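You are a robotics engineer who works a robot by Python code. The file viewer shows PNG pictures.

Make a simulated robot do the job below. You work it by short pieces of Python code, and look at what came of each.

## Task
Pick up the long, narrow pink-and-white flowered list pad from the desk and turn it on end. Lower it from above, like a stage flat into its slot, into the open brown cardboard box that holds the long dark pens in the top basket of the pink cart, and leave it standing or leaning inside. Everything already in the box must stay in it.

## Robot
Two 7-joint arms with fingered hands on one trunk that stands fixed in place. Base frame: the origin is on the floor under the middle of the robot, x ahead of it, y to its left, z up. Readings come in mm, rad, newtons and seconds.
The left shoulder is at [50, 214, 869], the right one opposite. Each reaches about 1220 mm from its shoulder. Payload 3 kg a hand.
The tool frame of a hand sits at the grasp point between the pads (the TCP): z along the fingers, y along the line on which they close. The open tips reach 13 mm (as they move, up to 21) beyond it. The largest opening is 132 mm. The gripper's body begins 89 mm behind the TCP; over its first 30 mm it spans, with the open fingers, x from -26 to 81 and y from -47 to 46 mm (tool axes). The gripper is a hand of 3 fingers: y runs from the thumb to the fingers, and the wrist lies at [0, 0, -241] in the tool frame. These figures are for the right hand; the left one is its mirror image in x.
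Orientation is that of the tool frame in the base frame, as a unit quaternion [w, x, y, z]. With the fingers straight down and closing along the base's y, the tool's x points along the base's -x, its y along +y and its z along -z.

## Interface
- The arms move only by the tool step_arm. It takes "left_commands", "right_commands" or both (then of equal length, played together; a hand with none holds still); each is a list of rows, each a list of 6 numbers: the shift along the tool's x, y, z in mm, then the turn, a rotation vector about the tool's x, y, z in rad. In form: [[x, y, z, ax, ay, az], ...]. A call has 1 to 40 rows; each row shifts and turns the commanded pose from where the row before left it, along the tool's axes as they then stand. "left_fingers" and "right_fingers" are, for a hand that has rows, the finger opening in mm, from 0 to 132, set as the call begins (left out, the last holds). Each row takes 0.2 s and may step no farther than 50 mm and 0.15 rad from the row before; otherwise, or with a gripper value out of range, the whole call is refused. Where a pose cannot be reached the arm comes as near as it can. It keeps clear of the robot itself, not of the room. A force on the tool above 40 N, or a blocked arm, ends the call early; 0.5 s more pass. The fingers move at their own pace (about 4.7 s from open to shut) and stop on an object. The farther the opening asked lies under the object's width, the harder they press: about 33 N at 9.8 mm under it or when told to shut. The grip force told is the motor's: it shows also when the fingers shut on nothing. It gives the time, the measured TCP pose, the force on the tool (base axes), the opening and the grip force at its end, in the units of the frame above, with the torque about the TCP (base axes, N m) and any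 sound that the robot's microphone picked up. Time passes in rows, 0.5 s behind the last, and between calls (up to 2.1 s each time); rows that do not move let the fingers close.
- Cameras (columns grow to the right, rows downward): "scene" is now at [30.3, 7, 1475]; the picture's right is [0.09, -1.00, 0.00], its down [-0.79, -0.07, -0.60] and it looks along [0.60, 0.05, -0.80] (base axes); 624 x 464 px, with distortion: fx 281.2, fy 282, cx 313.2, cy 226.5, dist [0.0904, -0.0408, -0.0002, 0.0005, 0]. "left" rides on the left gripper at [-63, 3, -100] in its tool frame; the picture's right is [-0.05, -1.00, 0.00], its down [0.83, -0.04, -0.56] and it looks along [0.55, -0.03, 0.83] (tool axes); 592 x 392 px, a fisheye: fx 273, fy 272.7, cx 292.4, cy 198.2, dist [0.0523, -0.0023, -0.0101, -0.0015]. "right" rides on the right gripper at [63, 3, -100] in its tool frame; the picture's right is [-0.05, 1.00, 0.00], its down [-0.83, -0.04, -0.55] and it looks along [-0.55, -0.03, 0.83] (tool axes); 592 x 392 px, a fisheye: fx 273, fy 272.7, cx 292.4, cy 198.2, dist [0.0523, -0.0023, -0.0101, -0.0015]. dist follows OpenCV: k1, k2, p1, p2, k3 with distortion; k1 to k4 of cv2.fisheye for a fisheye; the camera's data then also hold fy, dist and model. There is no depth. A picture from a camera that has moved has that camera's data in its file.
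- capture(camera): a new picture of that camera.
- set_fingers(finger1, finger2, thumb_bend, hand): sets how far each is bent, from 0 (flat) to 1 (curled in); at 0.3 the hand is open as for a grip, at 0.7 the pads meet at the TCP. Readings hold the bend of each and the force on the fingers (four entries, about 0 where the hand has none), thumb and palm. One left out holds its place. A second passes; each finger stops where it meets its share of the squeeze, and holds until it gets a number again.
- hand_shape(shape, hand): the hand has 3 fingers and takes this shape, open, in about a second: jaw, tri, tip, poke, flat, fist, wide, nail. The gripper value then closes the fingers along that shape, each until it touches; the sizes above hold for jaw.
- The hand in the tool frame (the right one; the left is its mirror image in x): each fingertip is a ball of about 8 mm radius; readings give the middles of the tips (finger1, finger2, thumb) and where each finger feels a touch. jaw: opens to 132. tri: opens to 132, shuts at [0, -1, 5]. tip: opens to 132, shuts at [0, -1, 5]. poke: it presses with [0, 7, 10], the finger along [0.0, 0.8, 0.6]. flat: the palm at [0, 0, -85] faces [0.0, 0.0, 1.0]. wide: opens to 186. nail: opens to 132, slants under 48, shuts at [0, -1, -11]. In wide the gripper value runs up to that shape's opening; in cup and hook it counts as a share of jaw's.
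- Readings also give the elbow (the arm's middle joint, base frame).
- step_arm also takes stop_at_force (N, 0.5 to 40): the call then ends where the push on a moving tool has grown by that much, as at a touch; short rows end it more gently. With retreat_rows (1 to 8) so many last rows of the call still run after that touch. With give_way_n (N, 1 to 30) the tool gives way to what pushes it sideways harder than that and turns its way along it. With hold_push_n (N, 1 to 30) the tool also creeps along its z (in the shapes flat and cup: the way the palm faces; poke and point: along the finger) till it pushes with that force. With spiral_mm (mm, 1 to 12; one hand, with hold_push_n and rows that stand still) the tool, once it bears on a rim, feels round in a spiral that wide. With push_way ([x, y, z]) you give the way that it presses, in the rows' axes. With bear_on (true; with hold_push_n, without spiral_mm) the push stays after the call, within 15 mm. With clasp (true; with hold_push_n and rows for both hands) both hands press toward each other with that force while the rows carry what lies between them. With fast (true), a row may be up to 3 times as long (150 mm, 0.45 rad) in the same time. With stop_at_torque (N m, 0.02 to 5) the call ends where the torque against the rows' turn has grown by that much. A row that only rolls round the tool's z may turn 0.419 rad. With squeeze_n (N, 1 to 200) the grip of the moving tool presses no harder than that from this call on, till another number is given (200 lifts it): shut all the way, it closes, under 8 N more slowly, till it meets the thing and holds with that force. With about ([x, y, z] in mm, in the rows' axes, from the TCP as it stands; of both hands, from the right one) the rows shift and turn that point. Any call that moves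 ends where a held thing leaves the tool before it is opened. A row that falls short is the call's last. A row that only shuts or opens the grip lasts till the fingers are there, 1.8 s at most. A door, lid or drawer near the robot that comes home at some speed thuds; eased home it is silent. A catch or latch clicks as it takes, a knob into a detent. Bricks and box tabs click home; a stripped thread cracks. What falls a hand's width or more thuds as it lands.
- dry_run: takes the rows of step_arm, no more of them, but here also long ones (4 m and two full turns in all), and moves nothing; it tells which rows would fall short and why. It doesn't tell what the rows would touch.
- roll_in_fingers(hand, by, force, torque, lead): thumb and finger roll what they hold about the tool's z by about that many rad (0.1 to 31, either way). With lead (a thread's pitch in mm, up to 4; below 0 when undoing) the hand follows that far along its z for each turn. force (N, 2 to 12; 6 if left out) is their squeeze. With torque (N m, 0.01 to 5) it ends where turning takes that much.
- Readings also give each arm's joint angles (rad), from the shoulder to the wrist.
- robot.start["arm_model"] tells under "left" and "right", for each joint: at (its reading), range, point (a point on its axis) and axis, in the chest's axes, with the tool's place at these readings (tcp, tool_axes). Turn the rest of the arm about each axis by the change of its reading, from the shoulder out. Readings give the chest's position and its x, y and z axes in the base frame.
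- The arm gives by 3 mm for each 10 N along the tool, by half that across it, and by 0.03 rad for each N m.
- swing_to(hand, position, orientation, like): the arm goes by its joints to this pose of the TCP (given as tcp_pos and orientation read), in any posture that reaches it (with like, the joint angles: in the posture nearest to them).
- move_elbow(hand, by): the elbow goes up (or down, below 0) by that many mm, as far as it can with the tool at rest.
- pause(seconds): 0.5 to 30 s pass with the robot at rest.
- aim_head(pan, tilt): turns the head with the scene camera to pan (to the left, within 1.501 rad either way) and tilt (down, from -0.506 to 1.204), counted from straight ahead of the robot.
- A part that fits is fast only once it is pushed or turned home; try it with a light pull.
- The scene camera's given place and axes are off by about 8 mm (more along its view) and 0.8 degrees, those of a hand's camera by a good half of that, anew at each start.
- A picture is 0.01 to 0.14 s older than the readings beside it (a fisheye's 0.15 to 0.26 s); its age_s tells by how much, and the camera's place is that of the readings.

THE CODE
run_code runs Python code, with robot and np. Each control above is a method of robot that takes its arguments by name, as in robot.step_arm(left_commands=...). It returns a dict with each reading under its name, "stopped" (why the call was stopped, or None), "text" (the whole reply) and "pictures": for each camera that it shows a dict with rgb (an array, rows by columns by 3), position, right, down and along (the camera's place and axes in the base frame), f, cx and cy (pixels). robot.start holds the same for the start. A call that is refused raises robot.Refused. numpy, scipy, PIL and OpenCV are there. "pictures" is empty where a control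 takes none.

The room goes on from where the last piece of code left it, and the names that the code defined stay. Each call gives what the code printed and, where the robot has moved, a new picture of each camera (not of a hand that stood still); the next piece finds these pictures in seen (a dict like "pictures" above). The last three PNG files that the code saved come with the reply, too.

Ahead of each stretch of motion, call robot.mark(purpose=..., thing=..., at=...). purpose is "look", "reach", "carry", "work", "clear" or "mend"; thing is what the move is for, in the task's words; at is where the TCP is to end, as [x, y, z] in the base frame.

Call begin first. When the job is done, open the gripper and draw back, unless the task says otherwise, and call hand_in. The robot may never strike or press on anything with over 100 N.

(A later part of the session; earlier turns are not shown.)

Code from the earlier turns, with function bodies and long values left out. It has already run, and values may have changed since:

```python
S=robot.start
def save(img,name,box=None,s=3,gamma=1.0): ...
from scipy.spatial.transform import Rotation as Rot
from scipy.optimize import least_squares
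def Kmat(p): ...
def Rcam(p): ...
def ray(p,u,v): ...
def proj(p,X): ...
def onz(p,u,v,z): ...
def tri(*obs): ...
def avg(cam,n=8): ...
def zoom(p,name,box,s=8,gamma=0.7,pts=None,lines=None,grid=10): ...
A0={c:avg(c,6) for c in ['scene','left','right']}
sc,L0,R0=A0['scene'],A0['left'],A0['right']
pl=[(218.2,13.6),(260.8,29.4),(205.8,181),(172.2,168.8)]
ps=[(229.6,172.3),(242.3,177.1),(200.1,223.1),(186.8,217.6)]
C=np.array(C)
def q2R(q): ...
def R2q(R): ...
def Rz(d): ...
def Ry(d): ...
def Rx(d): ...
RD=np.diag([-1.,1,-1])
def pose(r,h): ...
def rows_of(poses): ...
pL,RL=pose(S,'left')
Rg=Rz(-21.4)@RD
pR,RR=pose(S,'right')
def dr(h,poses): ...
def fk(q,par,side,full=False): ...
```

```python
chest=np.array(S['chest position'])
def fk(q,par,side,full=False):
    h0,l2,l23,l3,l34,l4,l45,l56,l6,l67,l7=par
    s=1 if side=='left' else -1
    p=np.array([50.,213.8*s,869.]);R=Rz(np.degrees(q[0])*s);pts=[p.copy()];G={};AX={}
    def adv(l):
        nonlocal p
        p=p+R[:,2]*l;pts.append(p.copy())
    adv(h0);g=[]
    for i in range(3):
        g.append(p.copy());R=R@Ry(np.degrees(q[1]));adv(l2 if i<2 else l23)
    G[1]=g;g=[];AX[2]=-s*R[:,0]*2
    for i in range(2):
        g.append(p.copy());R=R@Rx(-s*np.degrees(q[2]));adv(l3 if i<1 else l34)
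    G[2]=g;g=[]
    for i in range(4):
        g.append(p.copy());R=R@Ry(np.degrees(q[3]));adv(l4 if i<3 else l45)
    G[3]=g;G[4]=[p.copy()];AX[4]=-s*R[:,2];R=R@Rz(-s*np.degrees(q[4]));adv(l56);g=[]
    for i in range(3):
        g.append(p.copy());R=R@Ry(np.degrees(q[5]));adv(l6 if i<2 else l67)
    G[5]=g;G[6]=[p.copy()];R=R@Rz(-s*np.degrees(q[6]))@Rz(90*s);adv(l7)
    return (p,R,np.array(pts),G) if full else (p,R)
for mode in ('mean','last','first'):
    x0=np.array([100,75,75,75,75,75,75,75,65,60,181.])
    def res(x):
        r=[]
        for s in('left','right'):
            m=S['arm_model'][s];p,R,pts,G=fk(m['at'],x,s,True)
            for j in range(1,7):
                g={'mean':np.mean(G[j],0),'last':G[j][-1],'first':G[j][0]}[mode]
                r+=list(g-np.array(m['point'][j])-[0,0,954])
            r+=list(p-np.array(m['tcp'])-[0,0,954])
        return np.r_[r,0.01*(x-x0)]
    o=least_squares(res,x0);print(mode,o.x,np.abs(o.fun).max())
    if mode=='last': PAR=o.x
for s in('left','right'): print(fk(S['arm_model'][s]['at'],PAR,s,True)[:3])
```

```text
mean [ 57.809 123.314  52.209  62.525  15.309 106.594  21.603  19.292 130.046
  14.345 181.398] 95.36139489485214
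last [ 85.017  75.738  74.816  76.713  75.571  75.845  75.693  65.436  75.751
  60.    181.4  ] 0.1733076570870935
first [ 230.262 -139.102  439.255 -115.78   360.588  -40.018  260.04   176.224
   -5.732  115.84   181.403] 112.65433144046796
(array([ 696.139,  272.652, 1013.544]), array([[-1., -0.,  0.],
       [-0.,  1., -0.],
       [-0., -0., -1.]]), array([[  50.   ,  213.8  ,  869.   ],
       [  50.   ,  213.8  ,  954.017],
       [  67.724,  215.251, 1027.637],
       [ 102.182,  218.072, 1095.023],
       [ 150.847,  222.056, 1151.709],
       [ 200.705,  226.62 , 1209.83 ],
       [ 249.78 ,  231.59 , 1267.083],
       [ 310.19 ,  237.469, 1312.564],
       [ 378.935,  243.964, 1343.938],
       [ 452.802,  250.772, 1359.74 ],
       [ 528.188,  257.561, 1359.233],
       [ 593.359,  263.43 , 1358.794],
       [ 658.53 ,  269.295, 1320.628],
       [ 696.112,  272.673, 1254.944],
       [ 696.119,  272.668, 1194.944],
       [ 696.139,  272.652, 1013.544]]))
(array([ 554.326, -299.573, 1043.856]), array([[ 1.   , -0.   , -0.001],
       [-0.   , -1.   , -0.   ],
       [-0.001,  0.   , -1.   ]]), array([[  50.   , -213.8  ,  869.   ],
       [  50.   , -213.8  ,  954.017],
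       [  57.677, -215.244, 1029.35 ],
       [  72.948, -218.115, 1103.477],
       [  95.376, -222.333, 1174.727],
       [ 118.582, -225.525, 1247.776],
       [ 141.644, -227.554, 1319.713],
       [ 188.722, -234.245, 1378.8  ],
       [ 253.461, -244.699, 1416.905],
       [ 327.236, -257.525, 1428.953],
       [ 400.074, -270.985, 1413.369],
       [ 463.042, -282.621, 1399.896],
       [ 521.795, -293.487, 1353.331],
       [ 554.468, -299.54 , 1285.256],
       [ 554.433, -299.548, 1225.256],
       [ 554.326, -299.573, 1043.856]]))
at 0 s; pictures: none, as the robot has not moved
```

```python
_fk=fk
def FK(q,side):
    p,R,pts,G=_fk(q,PAR,side,True)
    if side=='right': R=R@Rz(180)
    return p,R,pts
LIM=np.array(S['arm_model']['left']['range']);MUL=np.array([1,3,2,4,1,3,1.])
def ik(q,side,p,R,it=30):
    q=np.array(q,float)
    for k in range(it):
        p0,R0_,_=FK(q,side);e=np.r_[(p-p0)/1000,0.3*Rot.from_matrix(R@R0_.T).as_rotvec()]
        if np.linalg.norm(e)<1e-5:break
        J=np.zeros((6,7))
        for j in range(7):
            d=q.copy();d[j]+=1e-5;p1,R1,_=FK(d,side)
            J[:,j]=np.r_[(p1-p0)/1000,0.3*Rot.from_matrix(R1@R0_.T).as_rotvec()]/1e-5
        dq=J.T@np.linalg.solve(J@J.T+1e-5*np.eye(6),e)
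        bad=(q+dq<LIM[:,0])|(q+dq>LIM[:,1])
        if bad.any():
            J[:,bad]=0;dq=J.T@np.linalg.solve(J@J.T+1e-4*np.eye(6),e)
        q=np.clip(q+dq,LIM[:,0],LIM[:,1])
    return q,np.linalg.norm(e)
def ease(t): return t*t*(3-2*t)
def slerp(Ra,Rb,s): return Ra@Rot.from_rotvec(s*Rot.from_matrix(Ra.T@Rb).as_rotvec()).as_matrix()
def bez(P,s):
    P=[np.array(x,float) for x in P]
    while len(P)>1: P=[a*(1-s)+b*s for a,b in zip(P[:-1],P[1:])]
    return P[0]
def path(P,Ra,Rb,n,r0=0,r1=1):
    return [(bez(P,ease(t)),slerp(Ra,Rb,ease(np.clip((t-r0)/(r1-r0),0,1)))) for t in np.linspace(0,1,n+1)]
def sim(q,side,poses):
    qs=[];es=[]
    for p,R in poses:
        q,e=ik(q,side,p,R,8);qs.append(q);es.append(e)
    return np.array(qs),max(es)
print(np.array([onz(L0,*a,765) for a in pl]),np.mean([onz(L0,*a,765) for a in pl],0))
qL=np.array(S['left_joint angles']);qR=np.array(S['right_joint angles'])
qs,e=sim(qL,'left',path([pL,(665,387,775)],RL,Rg,5));qg=qs[-1];print(qg,e)
for hd,pos in [(-90,(600,-250,930)),(-75,(600,-200,930)),(-60,(620,-180,930)),(-45,(640,-180,930))]:
    Rh=Rz(hd)@Ry(-90)@RD
    qs,e=sim(qg,'left',path([(665,387,775),(665,387,950),(520,250,930),(500,0,930),pos],Rg,Rh,14,0.2,1))
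    print(hd,qs[-1],round(e,4));print(FK(qs[-1],'left')[2][[7,9,11,12,13,14]].round())
    Rr=Rz(hd+90)@Ry(-30)@RD
    q2,e=sim(qR,'right',path([pR,np.array(pos)+[0,0,95]],RR,Rr,6));print(' R',q2[-1],round(e,4));print(FK(q2[-1],'right')[2][[7,9,11,12,13,14]].round())
```

```text
[[785.022 365.016 765.   ]
 [764.73  313.283 765.   ]
 [550.961 396.493 765.   ]
 [570.552 448.452 765.   ]] [667.816 380.811 765.   ]
[ 0.177  0.296  0.092  0.331 -0.144  0.309  0.965] 5.040897964825427e-06
-90 [-0.802  0.312  0.604  0.353  0.999  0.404 -0.951] 0.0
[[ 344.  170. 1179.]
 [ 474.  163. 1106.]
 [ 551.  113.  999.]
 [ 583.   61.  954.]
 [ 600.   -9.  930.]
 [ 600.  -69.  930.]]
 R [ 0.091  0.026  0.003  0.52   0.089  0.154 -1.733] 0.0
[[ 116. -221. 1394.]
 [ 259. -234. 1423.]
 [ 376. -244. 1344.]
 [ 432. -248. 1293.]
 [ 479. -250. 1234.]
 [ 509. -250. 1182.]]
-75 [-0.497  0.282  0.548  0.49   1.316  0.318 -1.426] 0.0
[[ 339.  246. 1200.]
 [ 456.  233. 1112.]
 [ 494.  159.  998.]
 [ 516.  102.  953.]
 [ 538.   33.  930.]
 [ 553.  -25.  930.]]
 R [ 0.024  0.029  0.077  0.516  0.03   0.164 -1.932] 0.0
[[ 118. -243. 1392.]
 [ 262. -253. 1420.]
 [ 380. -245. 1344.]
 [ 436. -239. 1293.]
 [ 483. -231. 1234.]
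 [ 512. -223. 1182.]]
-60 [-0.369  0.277  0.43   0.566 -1.274 -0.361  1.29 ] 0.0736
[[ 344.  248. 1220.]
 [ 451.  225. 1124.]
 [ 454.  150. 1004.]
 [ 470.   94.  956.]
 [ 499.   29.  930.]
 [ 529.  -23.  930.]]
 R [-0.015  0.056  0.168  0.48  -0.048  0.203 -2.178] 0.0
[[ 146. -272. 1380.]
 [ 290. -288. 1407.]
 [ 412. -270. 1340.]
 [ 470. -257. 1292.]
 [ 515. -240. 1234.]
 [ 541. -225. 1182.]]
-45 [-0.752 -0.061  0.379  0.095 -2.862 -0.681 -3.002] 0.8338
[[ 102.  346. 1358.]
 [ 182.  410. 1469.]
 [ 269.  452. 1572.]
 [ 321.  425. 1620.]
 [ 357.  361. 1638.]
 [ 359.  303. 1623.]]
 R [-0.067  0.088  0.259  0.427 -0.112  0.269 -2.457] 0.0
[[ 177. -297. 1361.]
 [ 321. -323. 1387.]
 [ 451. -305. 1335.]
 [ 510. -288. 1291.]
 [ 555. -265. 1234.]
 [ 576. -244. 1182.]]
at 0 s; pictures: none, as the robot has not moved
```

```python
def show(r,hs=('left','right')):
    print('stopped',r['stopped'],'t',r['clock'])
    for h in hs:
        for k in('tcp_pos','orientation','wrist_force','ft_torque','width','finger_force','finger forces','fingertips','joint angles'):
            print(h,k,r.get(h+'_'+k))
def chk(rows):
    a=np.array(rows);m=(np.linalg.norm(a[:,:3],axis=1).max(),np.linalg.norm(a[:,3:],axis=1).max());assert m[0]<=50 and m[1]<=0.15,m;return m
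Rg=Rz(-21.3)@RD
robot.mark(purpose='reach',thing='pink-and-white flowered list pad',at=[667,383,774])
rows=rows_of(path([pL,(672,370,960),(667,383,835)],RL,Rg,11,0,0.85));print(chk(rows))
last=robot.step_arm(left_commands=rows,left_fingers=88)
print(last['text'])
L1=avg('left',5);SC1=avg('scene',4)
zoom(L1,'a.png',(130,0,450,330),4,0.8)
zoom(SC1,'b.png',(160,120,290,250),8,0.7)
```

```text
(np.float64(28.971794504323306), np.float64(0.05932888983140805))
clock: 2.7
left_tcp_pos: [668.0, 383.7, 835.5]
left_orientation: [0.002, 0.184, 0.983, 0.0]
left_wrist_force: [0.5, 0.0, 0.5]
left_ft_torque: [0.0, 0.03, -0.01]
left_width: 86.1
left_finger_force: 0.2
left_shape: jaw
left_bend: [0.44, 0.44, 0.44]
left_finger forces: [0.0, 0.0, 0.0, 0.0, 0.0, 0.0]
left_fingertips: [[-11.9, 51.0, 6.1], [11.8, 50.8, 5.7], [0.8, -53.1, 3.7]]
left_joint angles: [0.176, 0.271, 0.082, 0.318, -0.127, 0.353, 0.969]
left_elbow: [472.9, 333.3, 1276.7]
right_tcp_pos: [554.1, -299.6, 1044.8]
right_orientation: [0.0, 0.0, 1.0, 0.0]
right_wrist_force: [-0.2, 1.2, 0.7]
right_ft_torque: [0.0, 0.04, 0.01]
right_width: 132.0
right_finger_force: 0.0
right_shape: jaw
right_bend: [0.3, 0.3, 0.3]
right_finger forces: [0.0, 0.0, 0.1, 0.0, 0.1, 0.1]
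right_fingertips: [[12.1, 74.1, 4.7], [-12.4, 74.3, 4.3], [0.5, -74.9, 3.4]]
right_joint angles: [0.185, 0.103, -0.016, 0.367, 0.03, 0.454, -1.754]
right_elbow: [328.8, -257.2, 1428.6]
left joints allow a turn about the tool's z of: [4.014, -2.094]
chest position: [0.8, -0.1, 954.0]
chest axes: [[1.0, 0.0, 0.0], [0.0, 1.0, 0.0], [0.0, 0.0, 1.0]]
head pan, tilt: [0.087, 0.923]
at 3 s; pictures: scene, left, a.png, b.png
```

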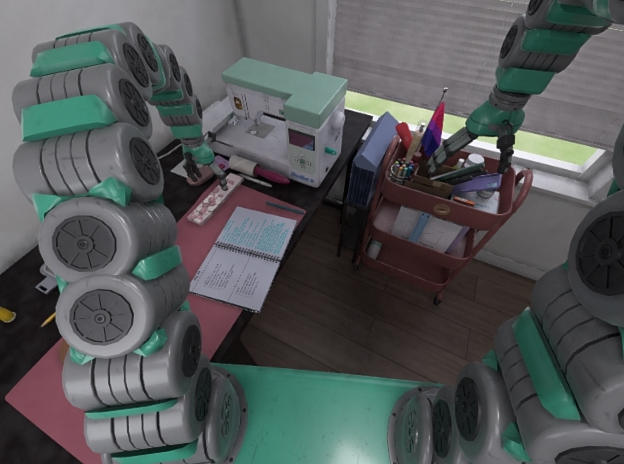

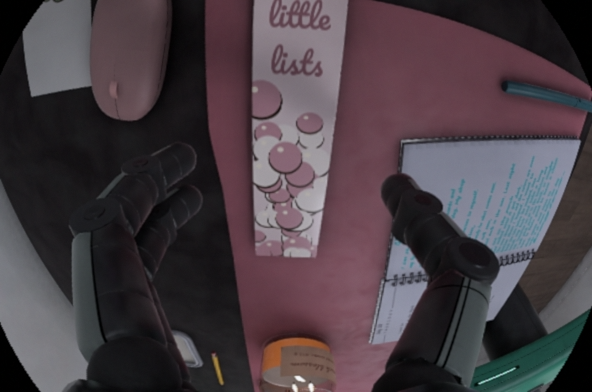

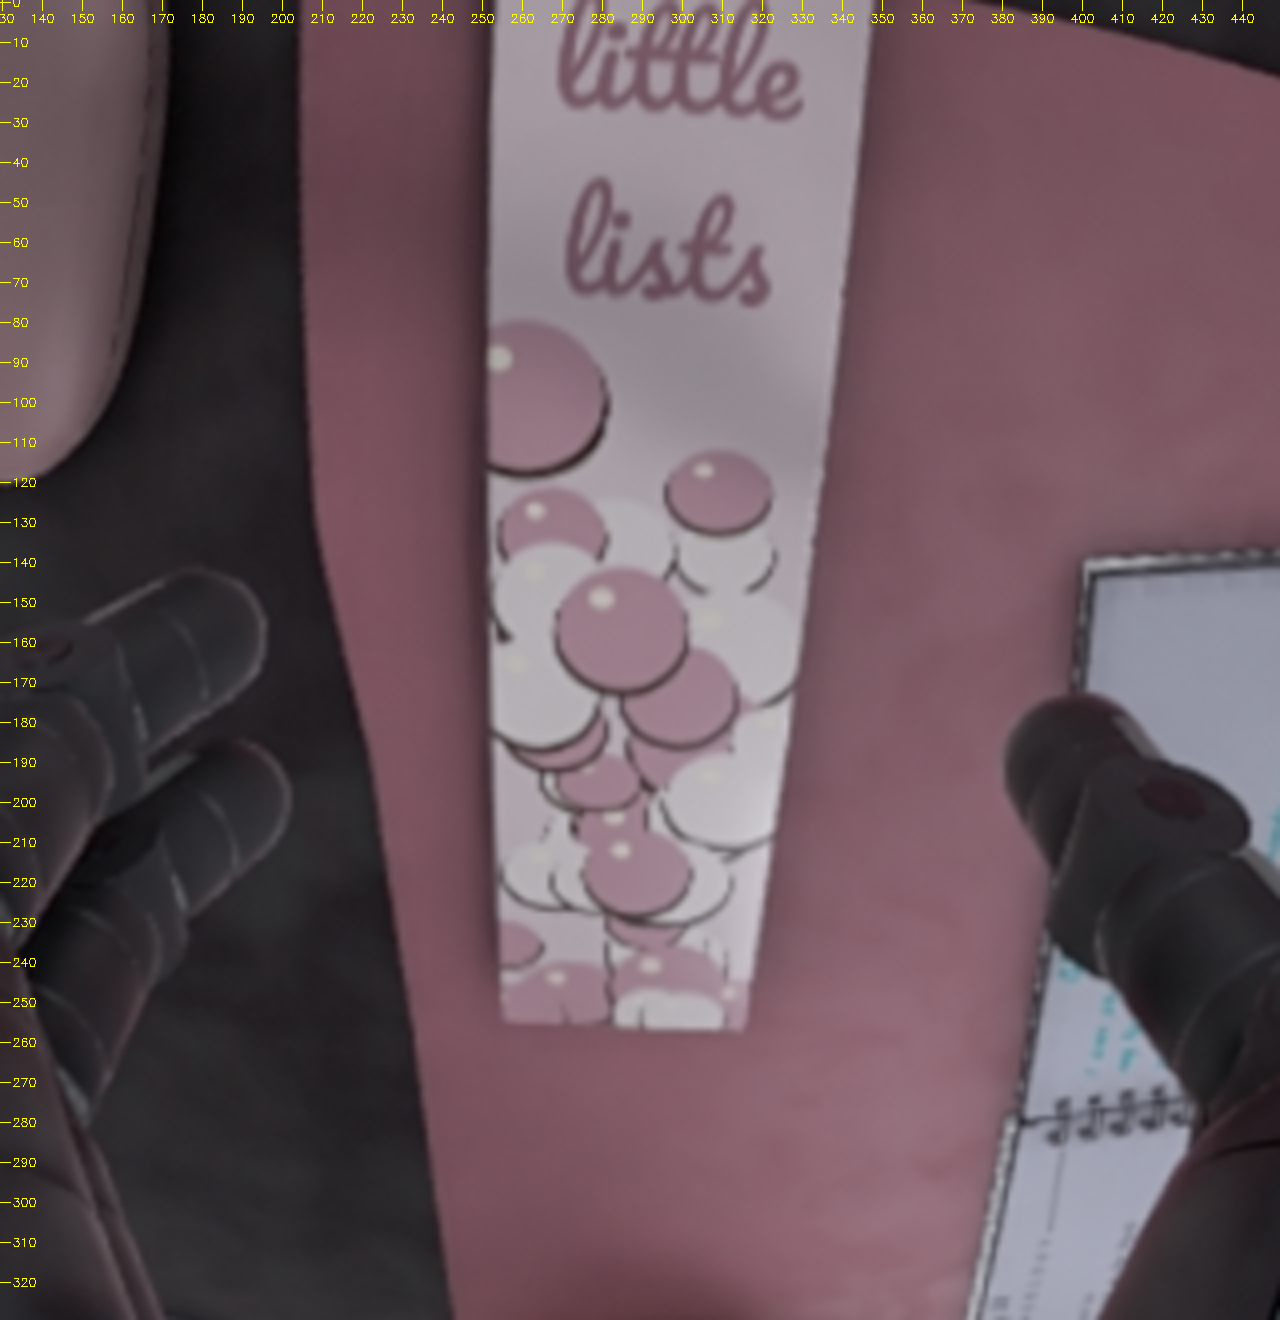

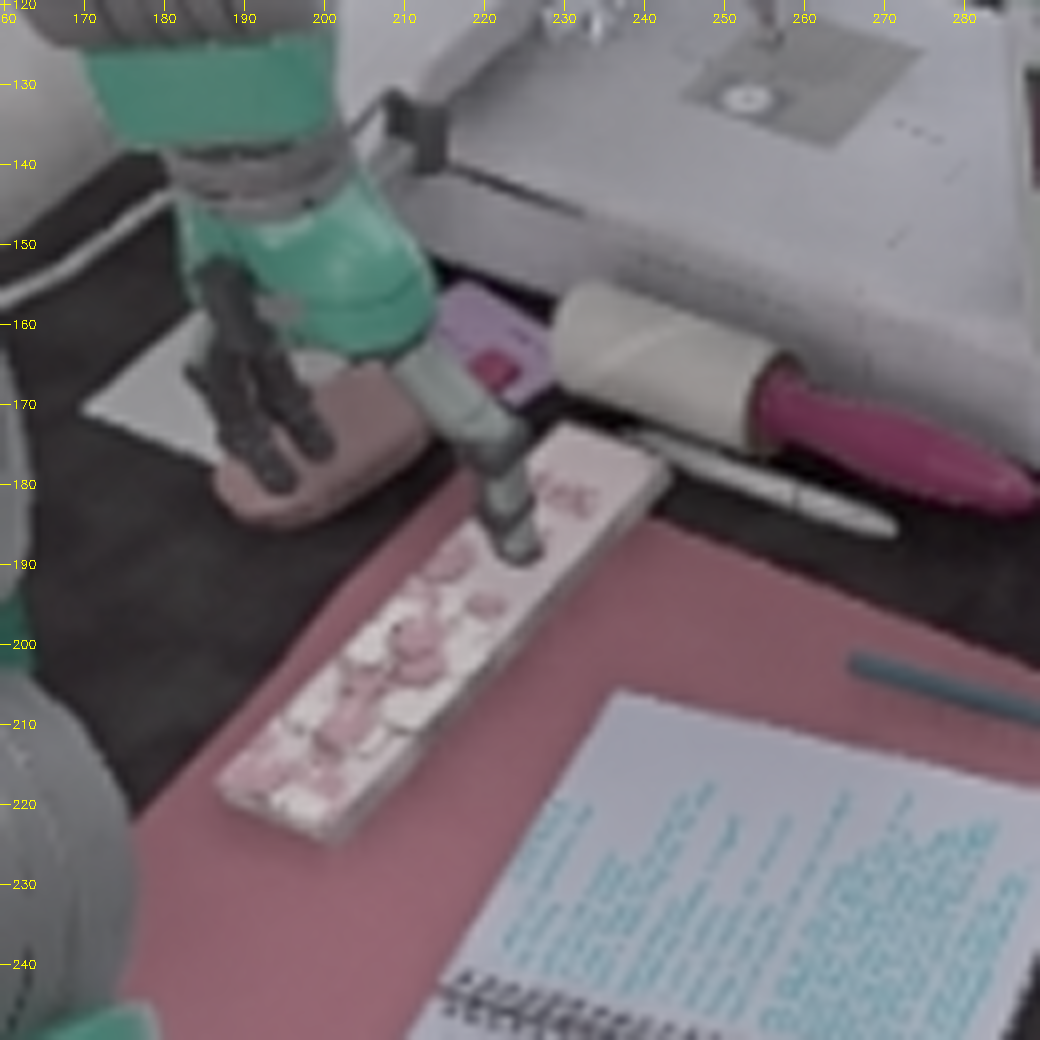

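```python
pairs=[((197.5,78),(254.2,89)),((216.7,99.2),(305.3,117)),((195.7,98.3),(263.2,127)),((200.6,111.2),(279.8,149)),((194.3,146.2),(284.6,212)),((194.3,165.5),(292,240.8)),((181.3,163.7),(268.4,243.8)),((172.2,168.8),(255,255.2)),((205.8,181),(315.5,257))]
p1,R1=pose(last,'left')
for a,b in pairs:
    X,e=tri((L0,*a),(L1,*b));print(X,e,R1.T@(X-p1))
print('mat kink',tri((L0,170.5,91),(L1,208.5,130)))
print('nb',tri((L0,265,126.5),(L1,400.5,139.5)))
print('tips',proj(L1,[p1+R1@np.array(t) for t in last['left_fingertips']]),proj(SC1,[p1+R1@np.array(t) for t in last['left_fingertips']]))
for z in (762,765,768):
    print(z,[ (R1.T@(onz(L1,u,v,z)-p1)).round(1)[:2] for u,v in [(252.8,2),(347.7,2),(251.2,130),(333.5,130),(255,255.2),(315.5,257)]])
print('mat edge',[(R1.T@(onz(L1,u,v,753)-p1)).round(1)[:2] for u,v in [(204.5,20),(206,80),(208.5,130),(222,190)]])
```

```text
[702.691 397.646 754.595] [0.4, 0.4] [-26.98   25.489  81.03 ]
[674.423 371.553 758.604] [0.1, 0.1] [-10.079  -9.058  76.929]
[676.551 400.453 759.378] [0.3, 0.3] [-1.613 18.656 76.143]
[657.996 395.13  759.265] [0.1, 0.1] [13.76   6.982 76.186]
[605.852 409.588 759.748] [0.0, 0.0] [67.601  1.601 75.488]
[573.846 413.889 758.961] [0.0, 0.0] [98.999 -5.966 76.146]
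[575.858 435.202 757.845] [0.1, 0.1] [104.836  14.631  77.254]
[567.456 451.469 759.334] [0.2, 0.2] [118.547  26.759  75.72 ]
[545.759 399.839 756.694] [0.5, 0.5] [120.112 -29.225  78.313]
mat kink (array([684.373, 443.43 , 743.621]), [0.1, 0.1])
nb (array([633.552, 307.383, 747.108]), [0.2, 0.2])
tips [[176.762 156.425]
 [184.788 200.955]
 [402.966 193.638]] [[203.704 174.875]
 [198.913 179.323]
 [227.501 187.082]]
762 [array([-81.7,  26.1]), array([-85.2, -28.6]), array([-0.4, 26.4]), array([ -3.3, -28.3]), array([115.9,  26.6]), array([115.1, -28. ])]
765 [array([-81.3,  25.7]), array([-84.8, -28. ]), array([-1.5, 26. ]), array([ -4.3, -27.7]), array([112.8,  26.1]), array([112.1, -27.5])]
768 [array([-81. ,  25.3]), array([-84.4, -27.5]), array([-2.6, 25.6]), array([ -5.4, -27.2]), array([109.7,  25.7]), array([109., -27.])]
mat edge [array([-72.1,  57.8]), array([-32.5,  58.1]), array([ 3.4, 58.7]), array([53.7, 52.4])]
at 3 s; pictures: none, as the robot has not moved
```

```python
Rg2=Rz(-21.3)@RD@Rx(-1.2)
robot.mark(purpose='reach',thing='pink-and-white flowered list pad',at=[667,384,764])
rows=rows_of(path([p1,(667,384,777)],R1,Rg2,5));print(chk(rows))
last=robot.step_arm(left_commands=rows,left_fingers=74);show(last,['left'])
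p,R=pose(last,'left')
d=R.T@np.array([0,0,-2.0])
last=robot.step_arm(left_commands=[list(d)+[0,0,0]]*12,stop_at_force=3);show(last,['left'])
p,R=pose(last,'left');print([p+R@np.array(t) for t in last['left_fingertips']])
L2=avg('left',3);SC2=avg('scene',4)
zoom(L2,'a.png',(130,40,450,330),4,0.7)
zoom(SC2,'b.png',(160,120,290,250),8,0.7)
```

```text
(np.float64(17.31875738729535), np.float64(0.006112839462750731))
stopped None t 4.2
left tcp_pos [664.1, 382.7, 775.3]
left orientation [0.001, 0.187, 0.982, 0.008]
left wrist_force [0.5, -0.2, -0.7]
left ft_torque [0.01, -0.01, 0.03]
left width 72.3
left finger_force 0.1
left finger forces [0.0, 0.0, 0.0, 0.0, 0.0, 0.0]
left fingertips [[-12.2, 44.3, 5.2], [12.3, 43.8, 4.8], [-0.2, -45.1, 4.1]]
left joint angles [0.187, 0.293, 0.072, 0.337, -0.133, 0.304, 0.979]
stopped stopped in row 7 (left hand): the force on the tool changed by as much as was asked; the commanded pose now lies on the row's line, as far along as the tool got t 6.0
left tcp_pos [666.7, 383.9, 765.9]
left orientation [0.002, 0.187, 0.982, 0.008]
left wrist_force [0.3, -0.7, 0.6]
left ft_torque [-0.02, 0.02, 0.02]
left width 72.5
left finger_force 0.0
left finger forces [0.0, 0.1, 0.1, 0.1, 0.5, 0.0]
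left fingertips [[-12.2, 44.3, 5.2], [12.3, 43.8, 4.8], [-0.4, -46.0, 3.8]]
left joint angles [0.187, 0.298, 0.072, 0.335, -0.133, 0.297, 0.976]
[array([694.361, 420.688, 761.442]), array([671.389, 429.222, 761.811]), array([650.195, 341.035, 761.343])]
at 6 s; pictures: scene, left, a.png, b.png
```

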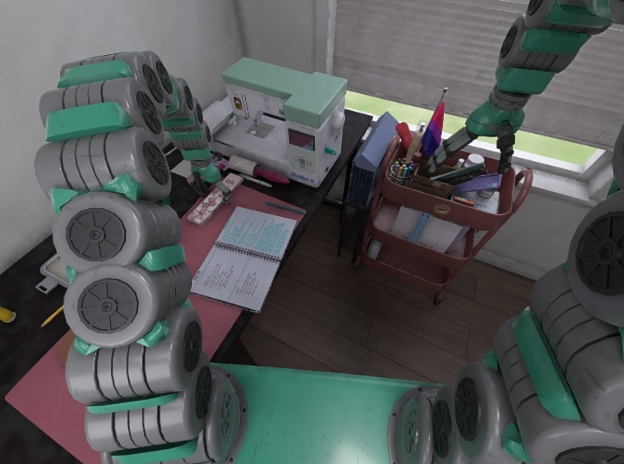

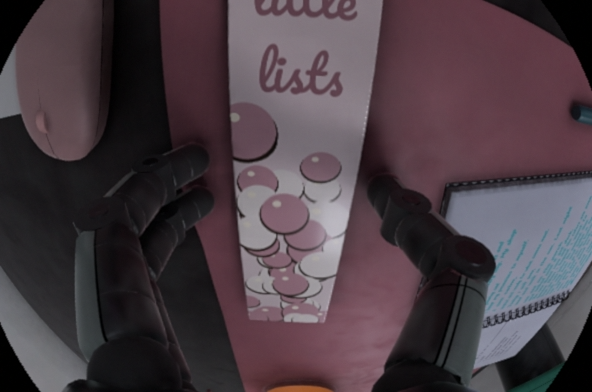

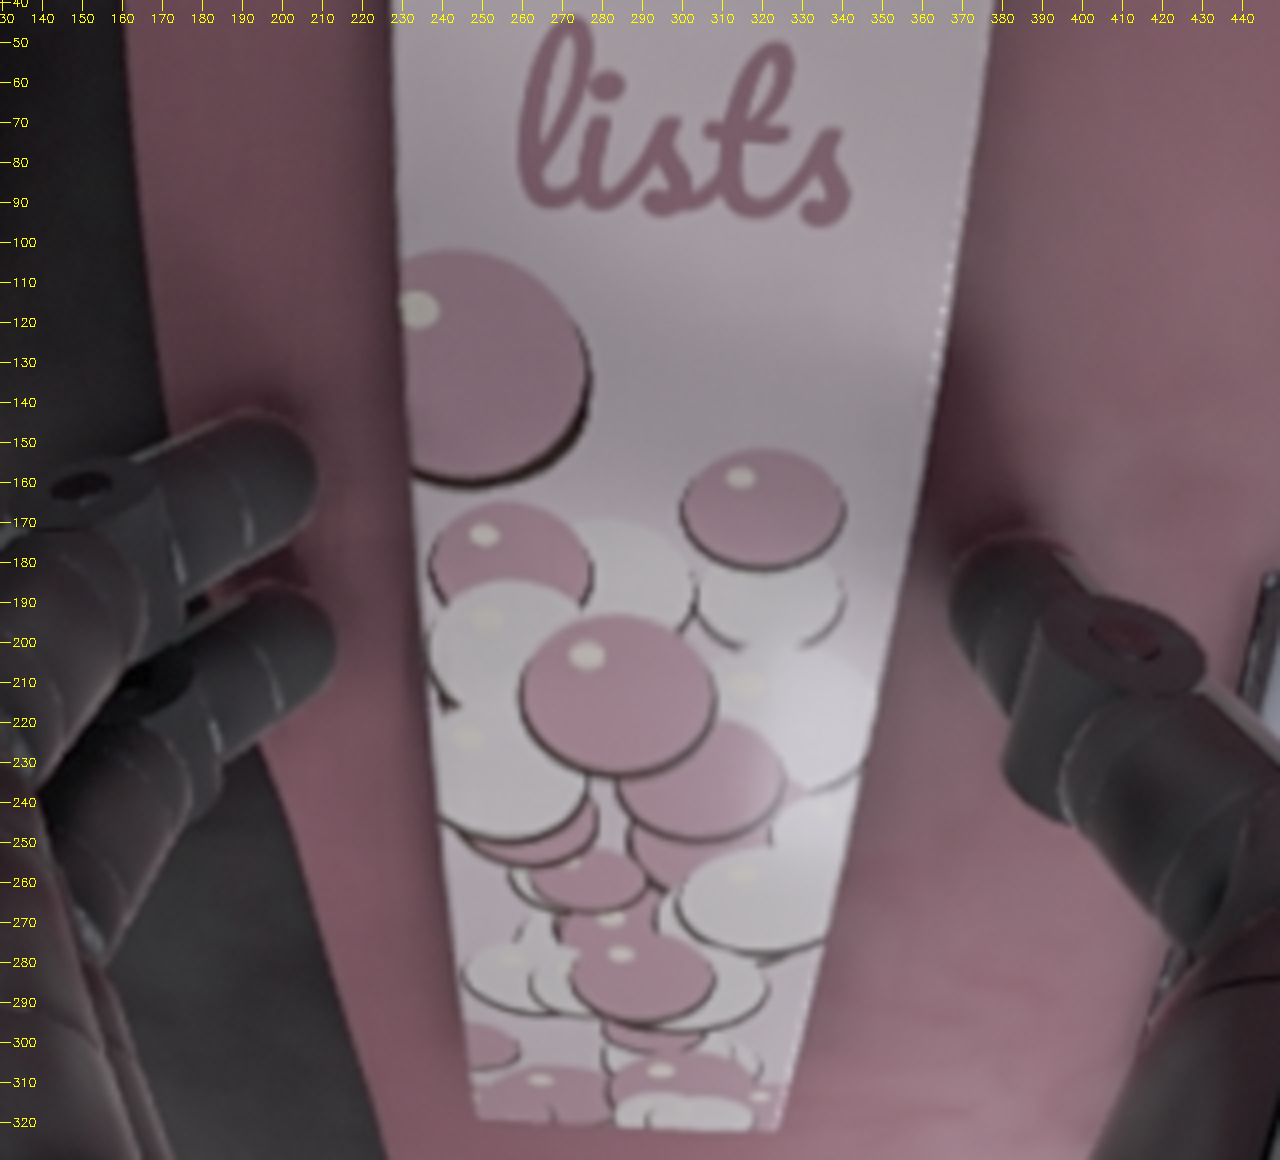

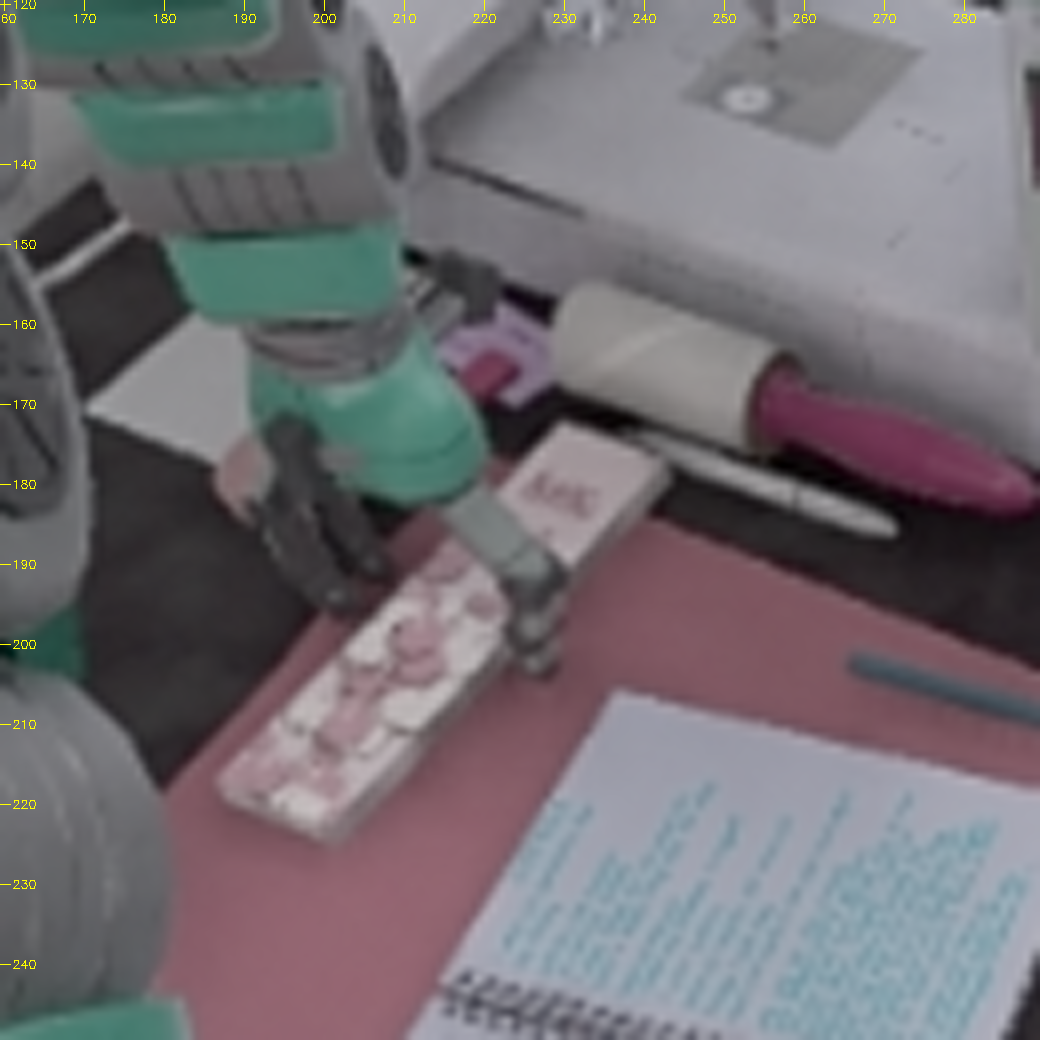

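```python
p2,R2=pose(last,'left')
for (a,b),c in zip(pairs,[(233.6,117),(314.6,159),(250.5,173.2),(276.2,203.3),(284.6,278),(294.7,307),(264.5,309.3),(248.8,319.5),(323.8,322.3)]):
    print(tri((L0,*a),(L1,*b),(L2,*c)),tri((L1,*b),(L2,*c))[0])
last=robot.step_arm(left_commands=[[0]*6],left_fingers=30,squeeze_n=12);print(last['text'])
```

```text
(array([703.753, 395.967, 763.33 ]), [1.3, 0.3, 1.3]) [704.802 394.477 771.538]
(array([674.355, 371.952, 759.225]), [0.6, 0.4, 1.1]) [676.3   371.87  764.713]
(array([677.347, 400.083, 762.246]), [0.6, 0.4, 0.8]) [679.143 399.105 766.648]
(array([658.74 , 395.038, 761.564]), [0.7, 0.3, 1.0]) [660.328 394.629 764.714]
(array([606.658, 409.558, 761.244]), [0.6, 0.4, 0.9]) [608.418 409.164 763.176]
(array([574.906, 413.786, 760.633]), [0.6, 0.4, 0.9]) [577.195 413.333 762.653]
(array([577.554, 434.597, 760.44 ]), [0.7, 0.5, 0.9]) [580.301 433.662 762.835]
(array([568.894, 450.793, 761.407]), [0.6, 0.3, 0.7]) [570.839 450.058 762.995]
(array([547.705, 399.829, 759.547]), [1.4, 0.4, 1.6]) [551.767 399.67  762.786]
clock: 7.2
left_tcp_pos: [666.7, 383.6, 766.1]
left_orientation: [0.002, 0.187, 0.982, 0.008]
left_wrist_force: [-0.6, -0.6, 0.8]
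left_mean force: [-0.08, -0.44, 1.33]
left_ft_torque: [-0.03, 0.01, 0.02]
left_width: 50.5
left_finger_force: 11.5
left_shape: jaw
left_bend: [0.55, 0.55, 0.54]
left_finger forces: [4.7, 5.1, 0.0, 0.0, 11.3, 0.1]
left_fingertips: [[-11.7, 32.4, 5.2], [12.7, 33.3, 5.9], [-0.5, -35.5, 4.1]]
left_touch: [[-12.1, 27.1, 5.3], [11.4, 26.8, 5.0], [0.8, -28.9, 5.5]]
left_joint angles: [0.187, 0.298, 0.073, 0.335, -0.133, 0.297, 0.976]
left_elbow: [493.6, 338.0, 1229.1]
right_tcp_pos: [554.1, -299.6, 1044.8]
right_orientation: [0.0, 0.0, 1.0, 0.0]
right_wrist_force: [0.8, 1.3, 0.2]
right_mean force: [-0.28, 0.06, 0.01]
right_ft_torque: [0.0, -0.02, -0.01]
right_width: 132.0
right_finger_force: 0.0
right_shape: jaw
right_bend: [0.3, 0.3, 0.3]
right_finger forces: [0.0, 0.1, 0.0, 0.0, 0.0, 0.0]
right_fingertips: [[12.1, 74.1, 4.7], [-12.4, 74.3, 4.3], [0.5, -74.9, 3.4]]
right_joint angles: [0.185, 0.103, -0.016, 0.367, 0.03, 0.454, -1.754]
right_elbow: [326.0, -257.1, 1430.2]
left joints allow a turn about the tool's z of: [4.014, -2.094]
chest position: [0.8, -0.1, 954.0]
chest axes: [[1.0, -0.0001, 0.0], [0.0001, 1.0, 0.0], [0.0, 0.0, 1.0]]
head pan, tilt: [0.087, 0.923]
at 7 s; pictures: scene, left
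```

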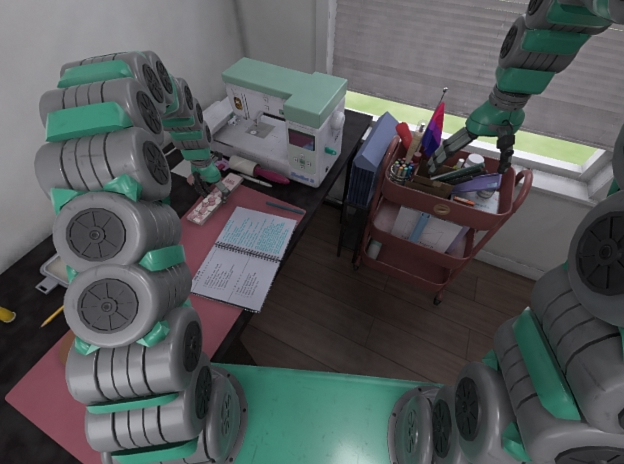

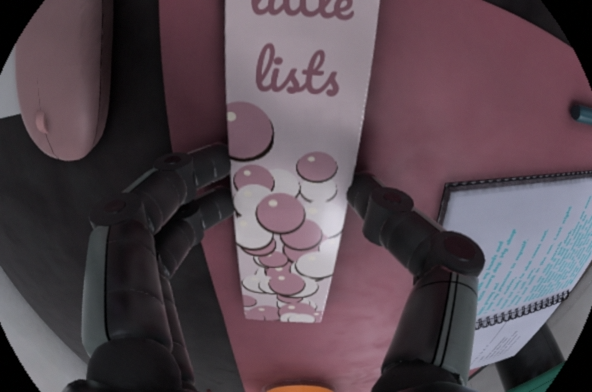

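```python
Lg=avg('left',3)
pg,Rgm=pose(last,'left');qg=np.array(last['left_joint angles'])
print('flag low',tri((R0,273,275),(sc,428,156.5)),'flag right',tri((R0,258,291),(sc,440,146)),'flag left',tri((R0,294,291),(sc,421.5,143)))
def arc(P,n):
    s=np.linspace(0,1,400);X=np.array([bez(P,t) for t in s]);L=np.r_[0,np.cumsum(np.linalg.norm(np.diff(X,axis=0),axis=1))]
    return lambda f:np.array([np.interp(f*L[-1],L,X[:,i]) for i in range(3)]),L[-1]
def trap(t,a=0.25):
    t=np.clip(t,0,1);v=1/(1-a)
    return v*t*t/(2*a) if t<a else (1-v*(1-t)**2/(2*a) if t>1-a else v*(t-a/2))
def path2(P,Ra,Rb,n,r0=0,r1=1):
    f,L=arc(P,n)
    return [(f(trap(t)),slerp(Ra,Rb,trap((t-r0)/(r1-r0)))) for t in np.linspace(0,1,n+1)]
for hd,H in [(-90,(600,-265,885)),(-97,(600,-265,885)),(-105,(590,-265,885))]:
    Rh=Rz(hd)@Ry(-90)@RD@Rx(-1.0)
    PP=[(pg,Rgm)]+path2([pg+[0,0,45],(660,380,960),(560,250,950),(570,-20,910),H],Rgm,Rh,27,0.08,0.95)
    print(hd,chk(rows_of(PP[1:])),dr('left',PP))
    qs,e=sim(qg,'left',PP);print(qs[::4],e)
    # clearance to the sewing machine's near vertical edge and lowest pad corner
    dm=[];zl=[]
    for q,(p,R) in zip(qs,PP):
        pts=FK(q,'left')[2];pts=pts[pts[:,2]<1110]
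        cs=np.array([p+R@[x,y,7] for x in(-117,117) for y in(-28,28)])
        dm.append((np.linalg.norm(pts[:,:2]-[760,58],axis=1).min(),np.linalg.norm(cs[:,:2]-[760,58],axis=1).min()));zl.append(cs[:,2].min())
    print(np.min(dm,0),np.round(zl))
```

```text
flag low (array([ 962.708, -363.303,  744.682]), [0.2, 0.2]) flag right (array([ 969.712, -394.191,  786.747]), [2.6, 2.6]) flag left (array([ 944.282, -315.245,  811.528]), [5.6, 5.6])
-90 (np.float64(36.067358149815746), np.float64(0.10735889461798326)) every row is in reach
[[ 0.186  0.299  0.072  0.336 -0.132  0.296  0.978]
 [ 0.182  0.264  0.074  0.327 -0.129  0.342  0.97 ]
 [ 0.13   0.185  0.149  0.375 -0.097  0.336  0.843]
 [ 0.033  0.121  0.326  0.469 -0.097  0.245  0.625]
 [-0.103  0.134  0.57   0.515 -0.194  0.168  0.329]
 [-0.306  0.228  0.56   0.497  0.741  0.219 -0.788]
 [-0.742  0.316  0.625  0.379  0.962  0.378 -1.012]
 [-0.872  0.349  0.615  0.339  1.088  0.422 -1.016]] 9.67725283715207e-06
[177.069  80.761] [759. 804. 806. 814. 827. 843. 860. 876. 885. 885. 880. 872. 862. 852.
 841. 831. 820. 811. 802. 794. 787. 781. 777. 774. 771. 770. 769. 768.
 768.]
-97 (np.float64(36.06735814981575), np.float64(0.1108706348378863)) every row is in reach
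[[ 0.186  0.299  0.072  0.336 -0.132  0.296  0.978]
 [ 0.182  0.264  0.074  0.327 -0.129  0.343  0.969]
 [ 0.127  0.187  0.153  0.371 -0.096  0.344  0.828]
 [ 0.019  0.128  0.335  0.454 -0.091  0.269  0.588]
 [-0.152  0.141  0.579  0.485 -0.163  0.215  0.274]
 [-0.374  0.237  0.57   0.453  0.586  0.274 -0.628]
 [-0.823  0.34   0.626  0.321  0.894  0.445 -0.863]
 [-0.925  0.381  0.602  0.283  1.056  0.488 -0.871]] 9.897297756013344e-06
[151.156  81.533] [759. 804. 806. 814. 827. 843. 860. 876. 885. 885. 880. 872. 862. 852.
 841. 830. 820. 810. 801. 793. 786. 781. 776. 773. 771. 770. 769. 768.
 768.]
-105 (np.float64(36.06081443580817), np.float64(0.11513783944047241)) every row is in reach
[[ 0.186  0.299  0.072  0.336 -0.132  0.296  0.978]
 [ 0.182  0.265  0.074  0.326 -0.129  0.343  0.969]
 [ 0.124  0.19   0.157  0.365 -0.095  0.352  0.813]
 [ 0.003  0.137  0.343  0.438 -0.083  0.296  0.549]
 [-0.202  0.151  0.581  0.453 -0.122  0.266  0.215]
 [-0.441  0.25   0.571  0.409  0.5    0.34  -0.535]
 [-0.863  0.371  0.601  0.272  0.89   0.517 -0.769]
 [-0.927  0.414  0.563  0.241  1.068  0.552 -0.779]] 8.765138474821868e-06
[124.768  84.058] [759. 804. 806. 814. 827. 843. 861. 876. 885. 886. 881. 872. 863. 852.
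 841. 830. 820. 810. 801. 793. 786. 780. 776. 773. 771. 770. 769. 768.
 768.]
at 7 s; pictures: scene
```

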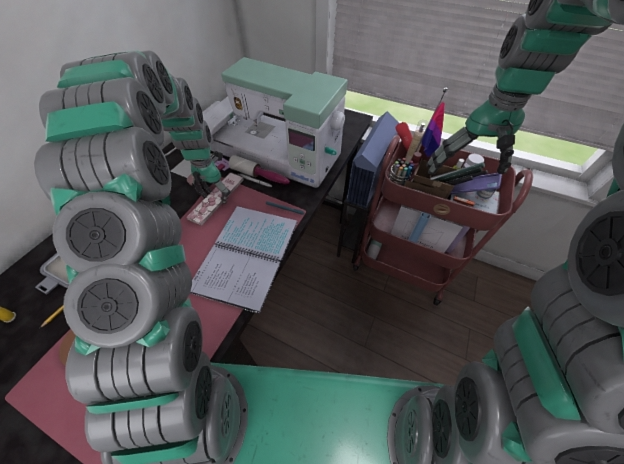

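```python
hd=-92;H=np.array([600,-245,885.]);TILT=24
Rh=Rz(hd)@Ry(-90)@RD@Rx(-1.0)
Rr=Rz(hd+90)@Ry(-TILT)@RD
G=H+Rh@np.array([-95,-1,7.]);Gpre=G-70*Rr[:,2]
robot.mark(purpose='carry',thing='pink-and-white flowered list pad',at=[float(x) for x in H])
rows=rows_of(path([pg,pg+[-2,0,45]],Rgm,Rgm,4))
last=robot.step_arm(left_commands=rows);show(last,['left']);print(last.get('left_touch'))
ff=last['left_finger forces']
ok=last['stopped'] is None and min(ff[0],ff[1])>2 and ff[4]>6 and last['left_width']>47
if ok:
    p,R=pose(last,'left');pR,RR=pose(last,'right')
    PP=path2([p,(655,380,960),(545,250,950),(570,-20,910),H],R,Rh,27,0.08,0.95)
    PR=[(pR,RR)]*8+path2([pR,Gpre],RR,Rr,19)
    rl,rr=rows_of(PP),rows_of(PR);print(chk(rl),chk(rr))
    t=robot.dry_run(left_commands=rl,right_commands=rr)['text'];print(t)
    if t.startswith('every row'):
        last=robot.step_arm(left_commands=rl,right_commands=rr,right_fingers=50);print(last['text'])
```

```text
stopped None t 8.3
left tcp_pos [664.2, 384.6, 810.3]
left orientation [0.002, 0.187, 0.982, 0.009]
left wrist_force [0.1, -0.8, -1.4]
left ft_torque [0.02, 0.0, -0.01]
left width 50.6
left finger_force 11.9
left finger forces [5.5, 5.4, 0.0, 0.0, 10.9, 0.1]
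left fingertips [[-12.1, 31.6, 4.9], [10.9, 31.8, 4.8], [-0.5, -35.5, 4.1]]
left joint angles [0.188, 0.276, 0.07, 0.33, -0.131, 0.326, 0.972]
[[-11.0, 26.9, 5.2], [12.2, 26.3, 5.1], [0.0, -28.3, 4.2]]
(np.float64(35.213869142699394), np.float64(0.10841047810693229)) (np.float64(3.5990718414818117), np.float64(0.029495416781235025))
every row is in reach
left fingertips at the last pose, as now bent (base frame): [[634.0, -251.0, 896.0], [634.0, -251.0, 872.0], [567.0, -249.0, 885.0]]
right fingertips at the last pose, as now bent (base frame): [[564.0, -177.0, 1034.0], [586.0, -178.0, 1043.0], [570.0, -326.0, 1039.0]]
clock: 14.1
left_tcp_pos: [603.1, -246.7, 884.9]
left_orientation: [-0.493, -0.503, -0.5, 0.504]
left_wrist_force: [-0.1, -1.3, -1.2]
left_ft_torque: [0.01, 0.0, -0.04]
left_width: 50.6
left_finger_force: 11.9
left_shape: jaw
left_bend: [0.55, 0.55, 0.54]
left_finger forces: [5.5, 5.7, 0.0, 0.1, 11.3, 0.0]
left_fingertips: [[-12.1, 31.6, 4.9], [10.9, 31.8, 4.8], [-0.5, -35.5, 4.1]]
left_touch: [[-10.3, 27.2, 5.6], [12.2, 27.2, 5.4], [0.9, -27.6, 3.6]]
left_joint angles: [-0.705, 0.358, 0.506, 0.36, 1.148, 0.436, -1.042]
left_elbow: [496.1, 151.3, 1083.3]
right_tcp_pos: [570.9, -250.8, 1042.5]
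right_orientation: [0.207, 0.018, 0.978, -0.004]
right_wrist_force: [-0.3, -0.3, -0.5]
right_ft_torque: [0.0, 0.0, 0.05]
right_width: 49.1
right_finger_force: 0.0
right_shape: jaw
right_bend: [0.55, 0.55, 0.55]
right_finger forces: [0.0, 0.0, 0.0, 0.0, 0.0, 0.0]
right_fingertips: [[11.5, 33.0, 4.9], [-12.0, 33.6, 4.9], [0.2, -33.9, 3.7]]
right_joint angles: [0.094, 0.016, -0.023, 0.499, 0.098, 0.229, -1.679]
right_elbow: [246.7, -222.0, 1437.8]
left joints allow a turn about the tool's z of: [1.92, -4.189]
right joints allow a turn about the tool's z of: [5.236, -2.094]
chest position: [0.8, -0.1, 954.0]
chest axes: [[1.0, 0.0, 0.0], [0.0, 1.0, 0.0], [0.0, 0.0, 1.0]]
head pan, tilt: [0.087, 0.923]
at 14 s; pictures: scene, right, left
```

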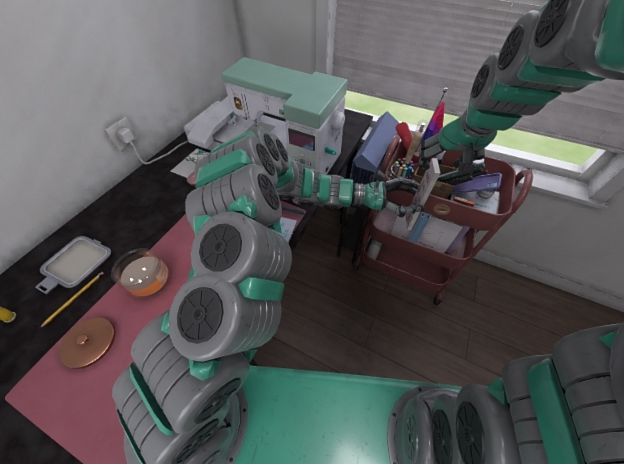

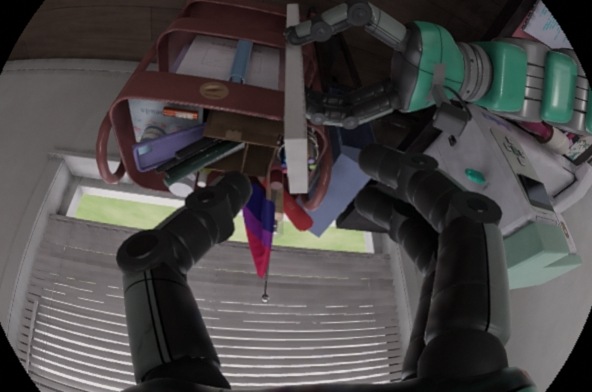

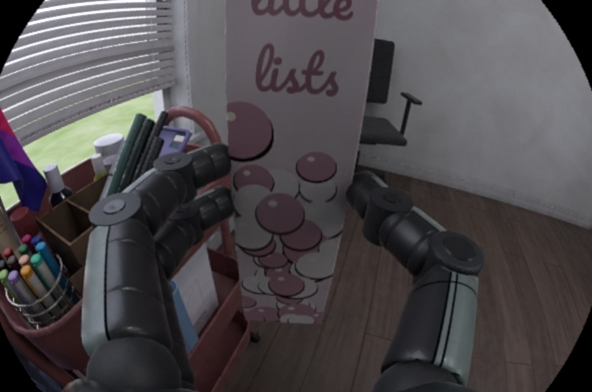

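```python
L3=avg('left',6);R3=avg('right',6);SC3=avg('scene',4)
st3=robot.capture(camera='scene');print({k:st3.get(k) for k in('left_tcp_pos','left_orientation','right_tcp_pos','right_orientation','clock')})
pl3,Rl3=pose(last,'left');pr3,Rr3=pose(last,'right')
def boxlines(c,R,h):
    V={(i,j,k):c+R@(np.array([i,j,k])*h) for i in(-1,1) for j in(-1,1) for k in(-1,1)}
    return [(V[a],V[b]) for a in V for b in V if a<b and sum(x!=y for x,y in zip(a,b))==1]
padc=pl3+Rl3@[-1,-1,7];padR=Rl3@Rx(1.0);print(padc,padR)
ln=boxlines(padc,padR,np.array([115,27.5,5.5]))
zoom(R3,'a.png',(200,0,420,240),5,0.7,lines=ln)
zoom(L3,'b.png',(0,100,200,340),5,0.6)
zoom(R3,'c.png',(170,90,320,230),8,0.5)
```

```text
{'left_tcp_pos': None, 'left_orientation': None, 'right_tcp_pos': None, 'right_orientation': None, 'clock': None}
[ 602.01  -253.691  885.866] [[-0.008  0.999 -0.031]
 [ 0.006 -0.031 -0.999]
 [-1.    -0.008 -0.006]]
at 14 s; pictures: a.png, b.png, c.png
```

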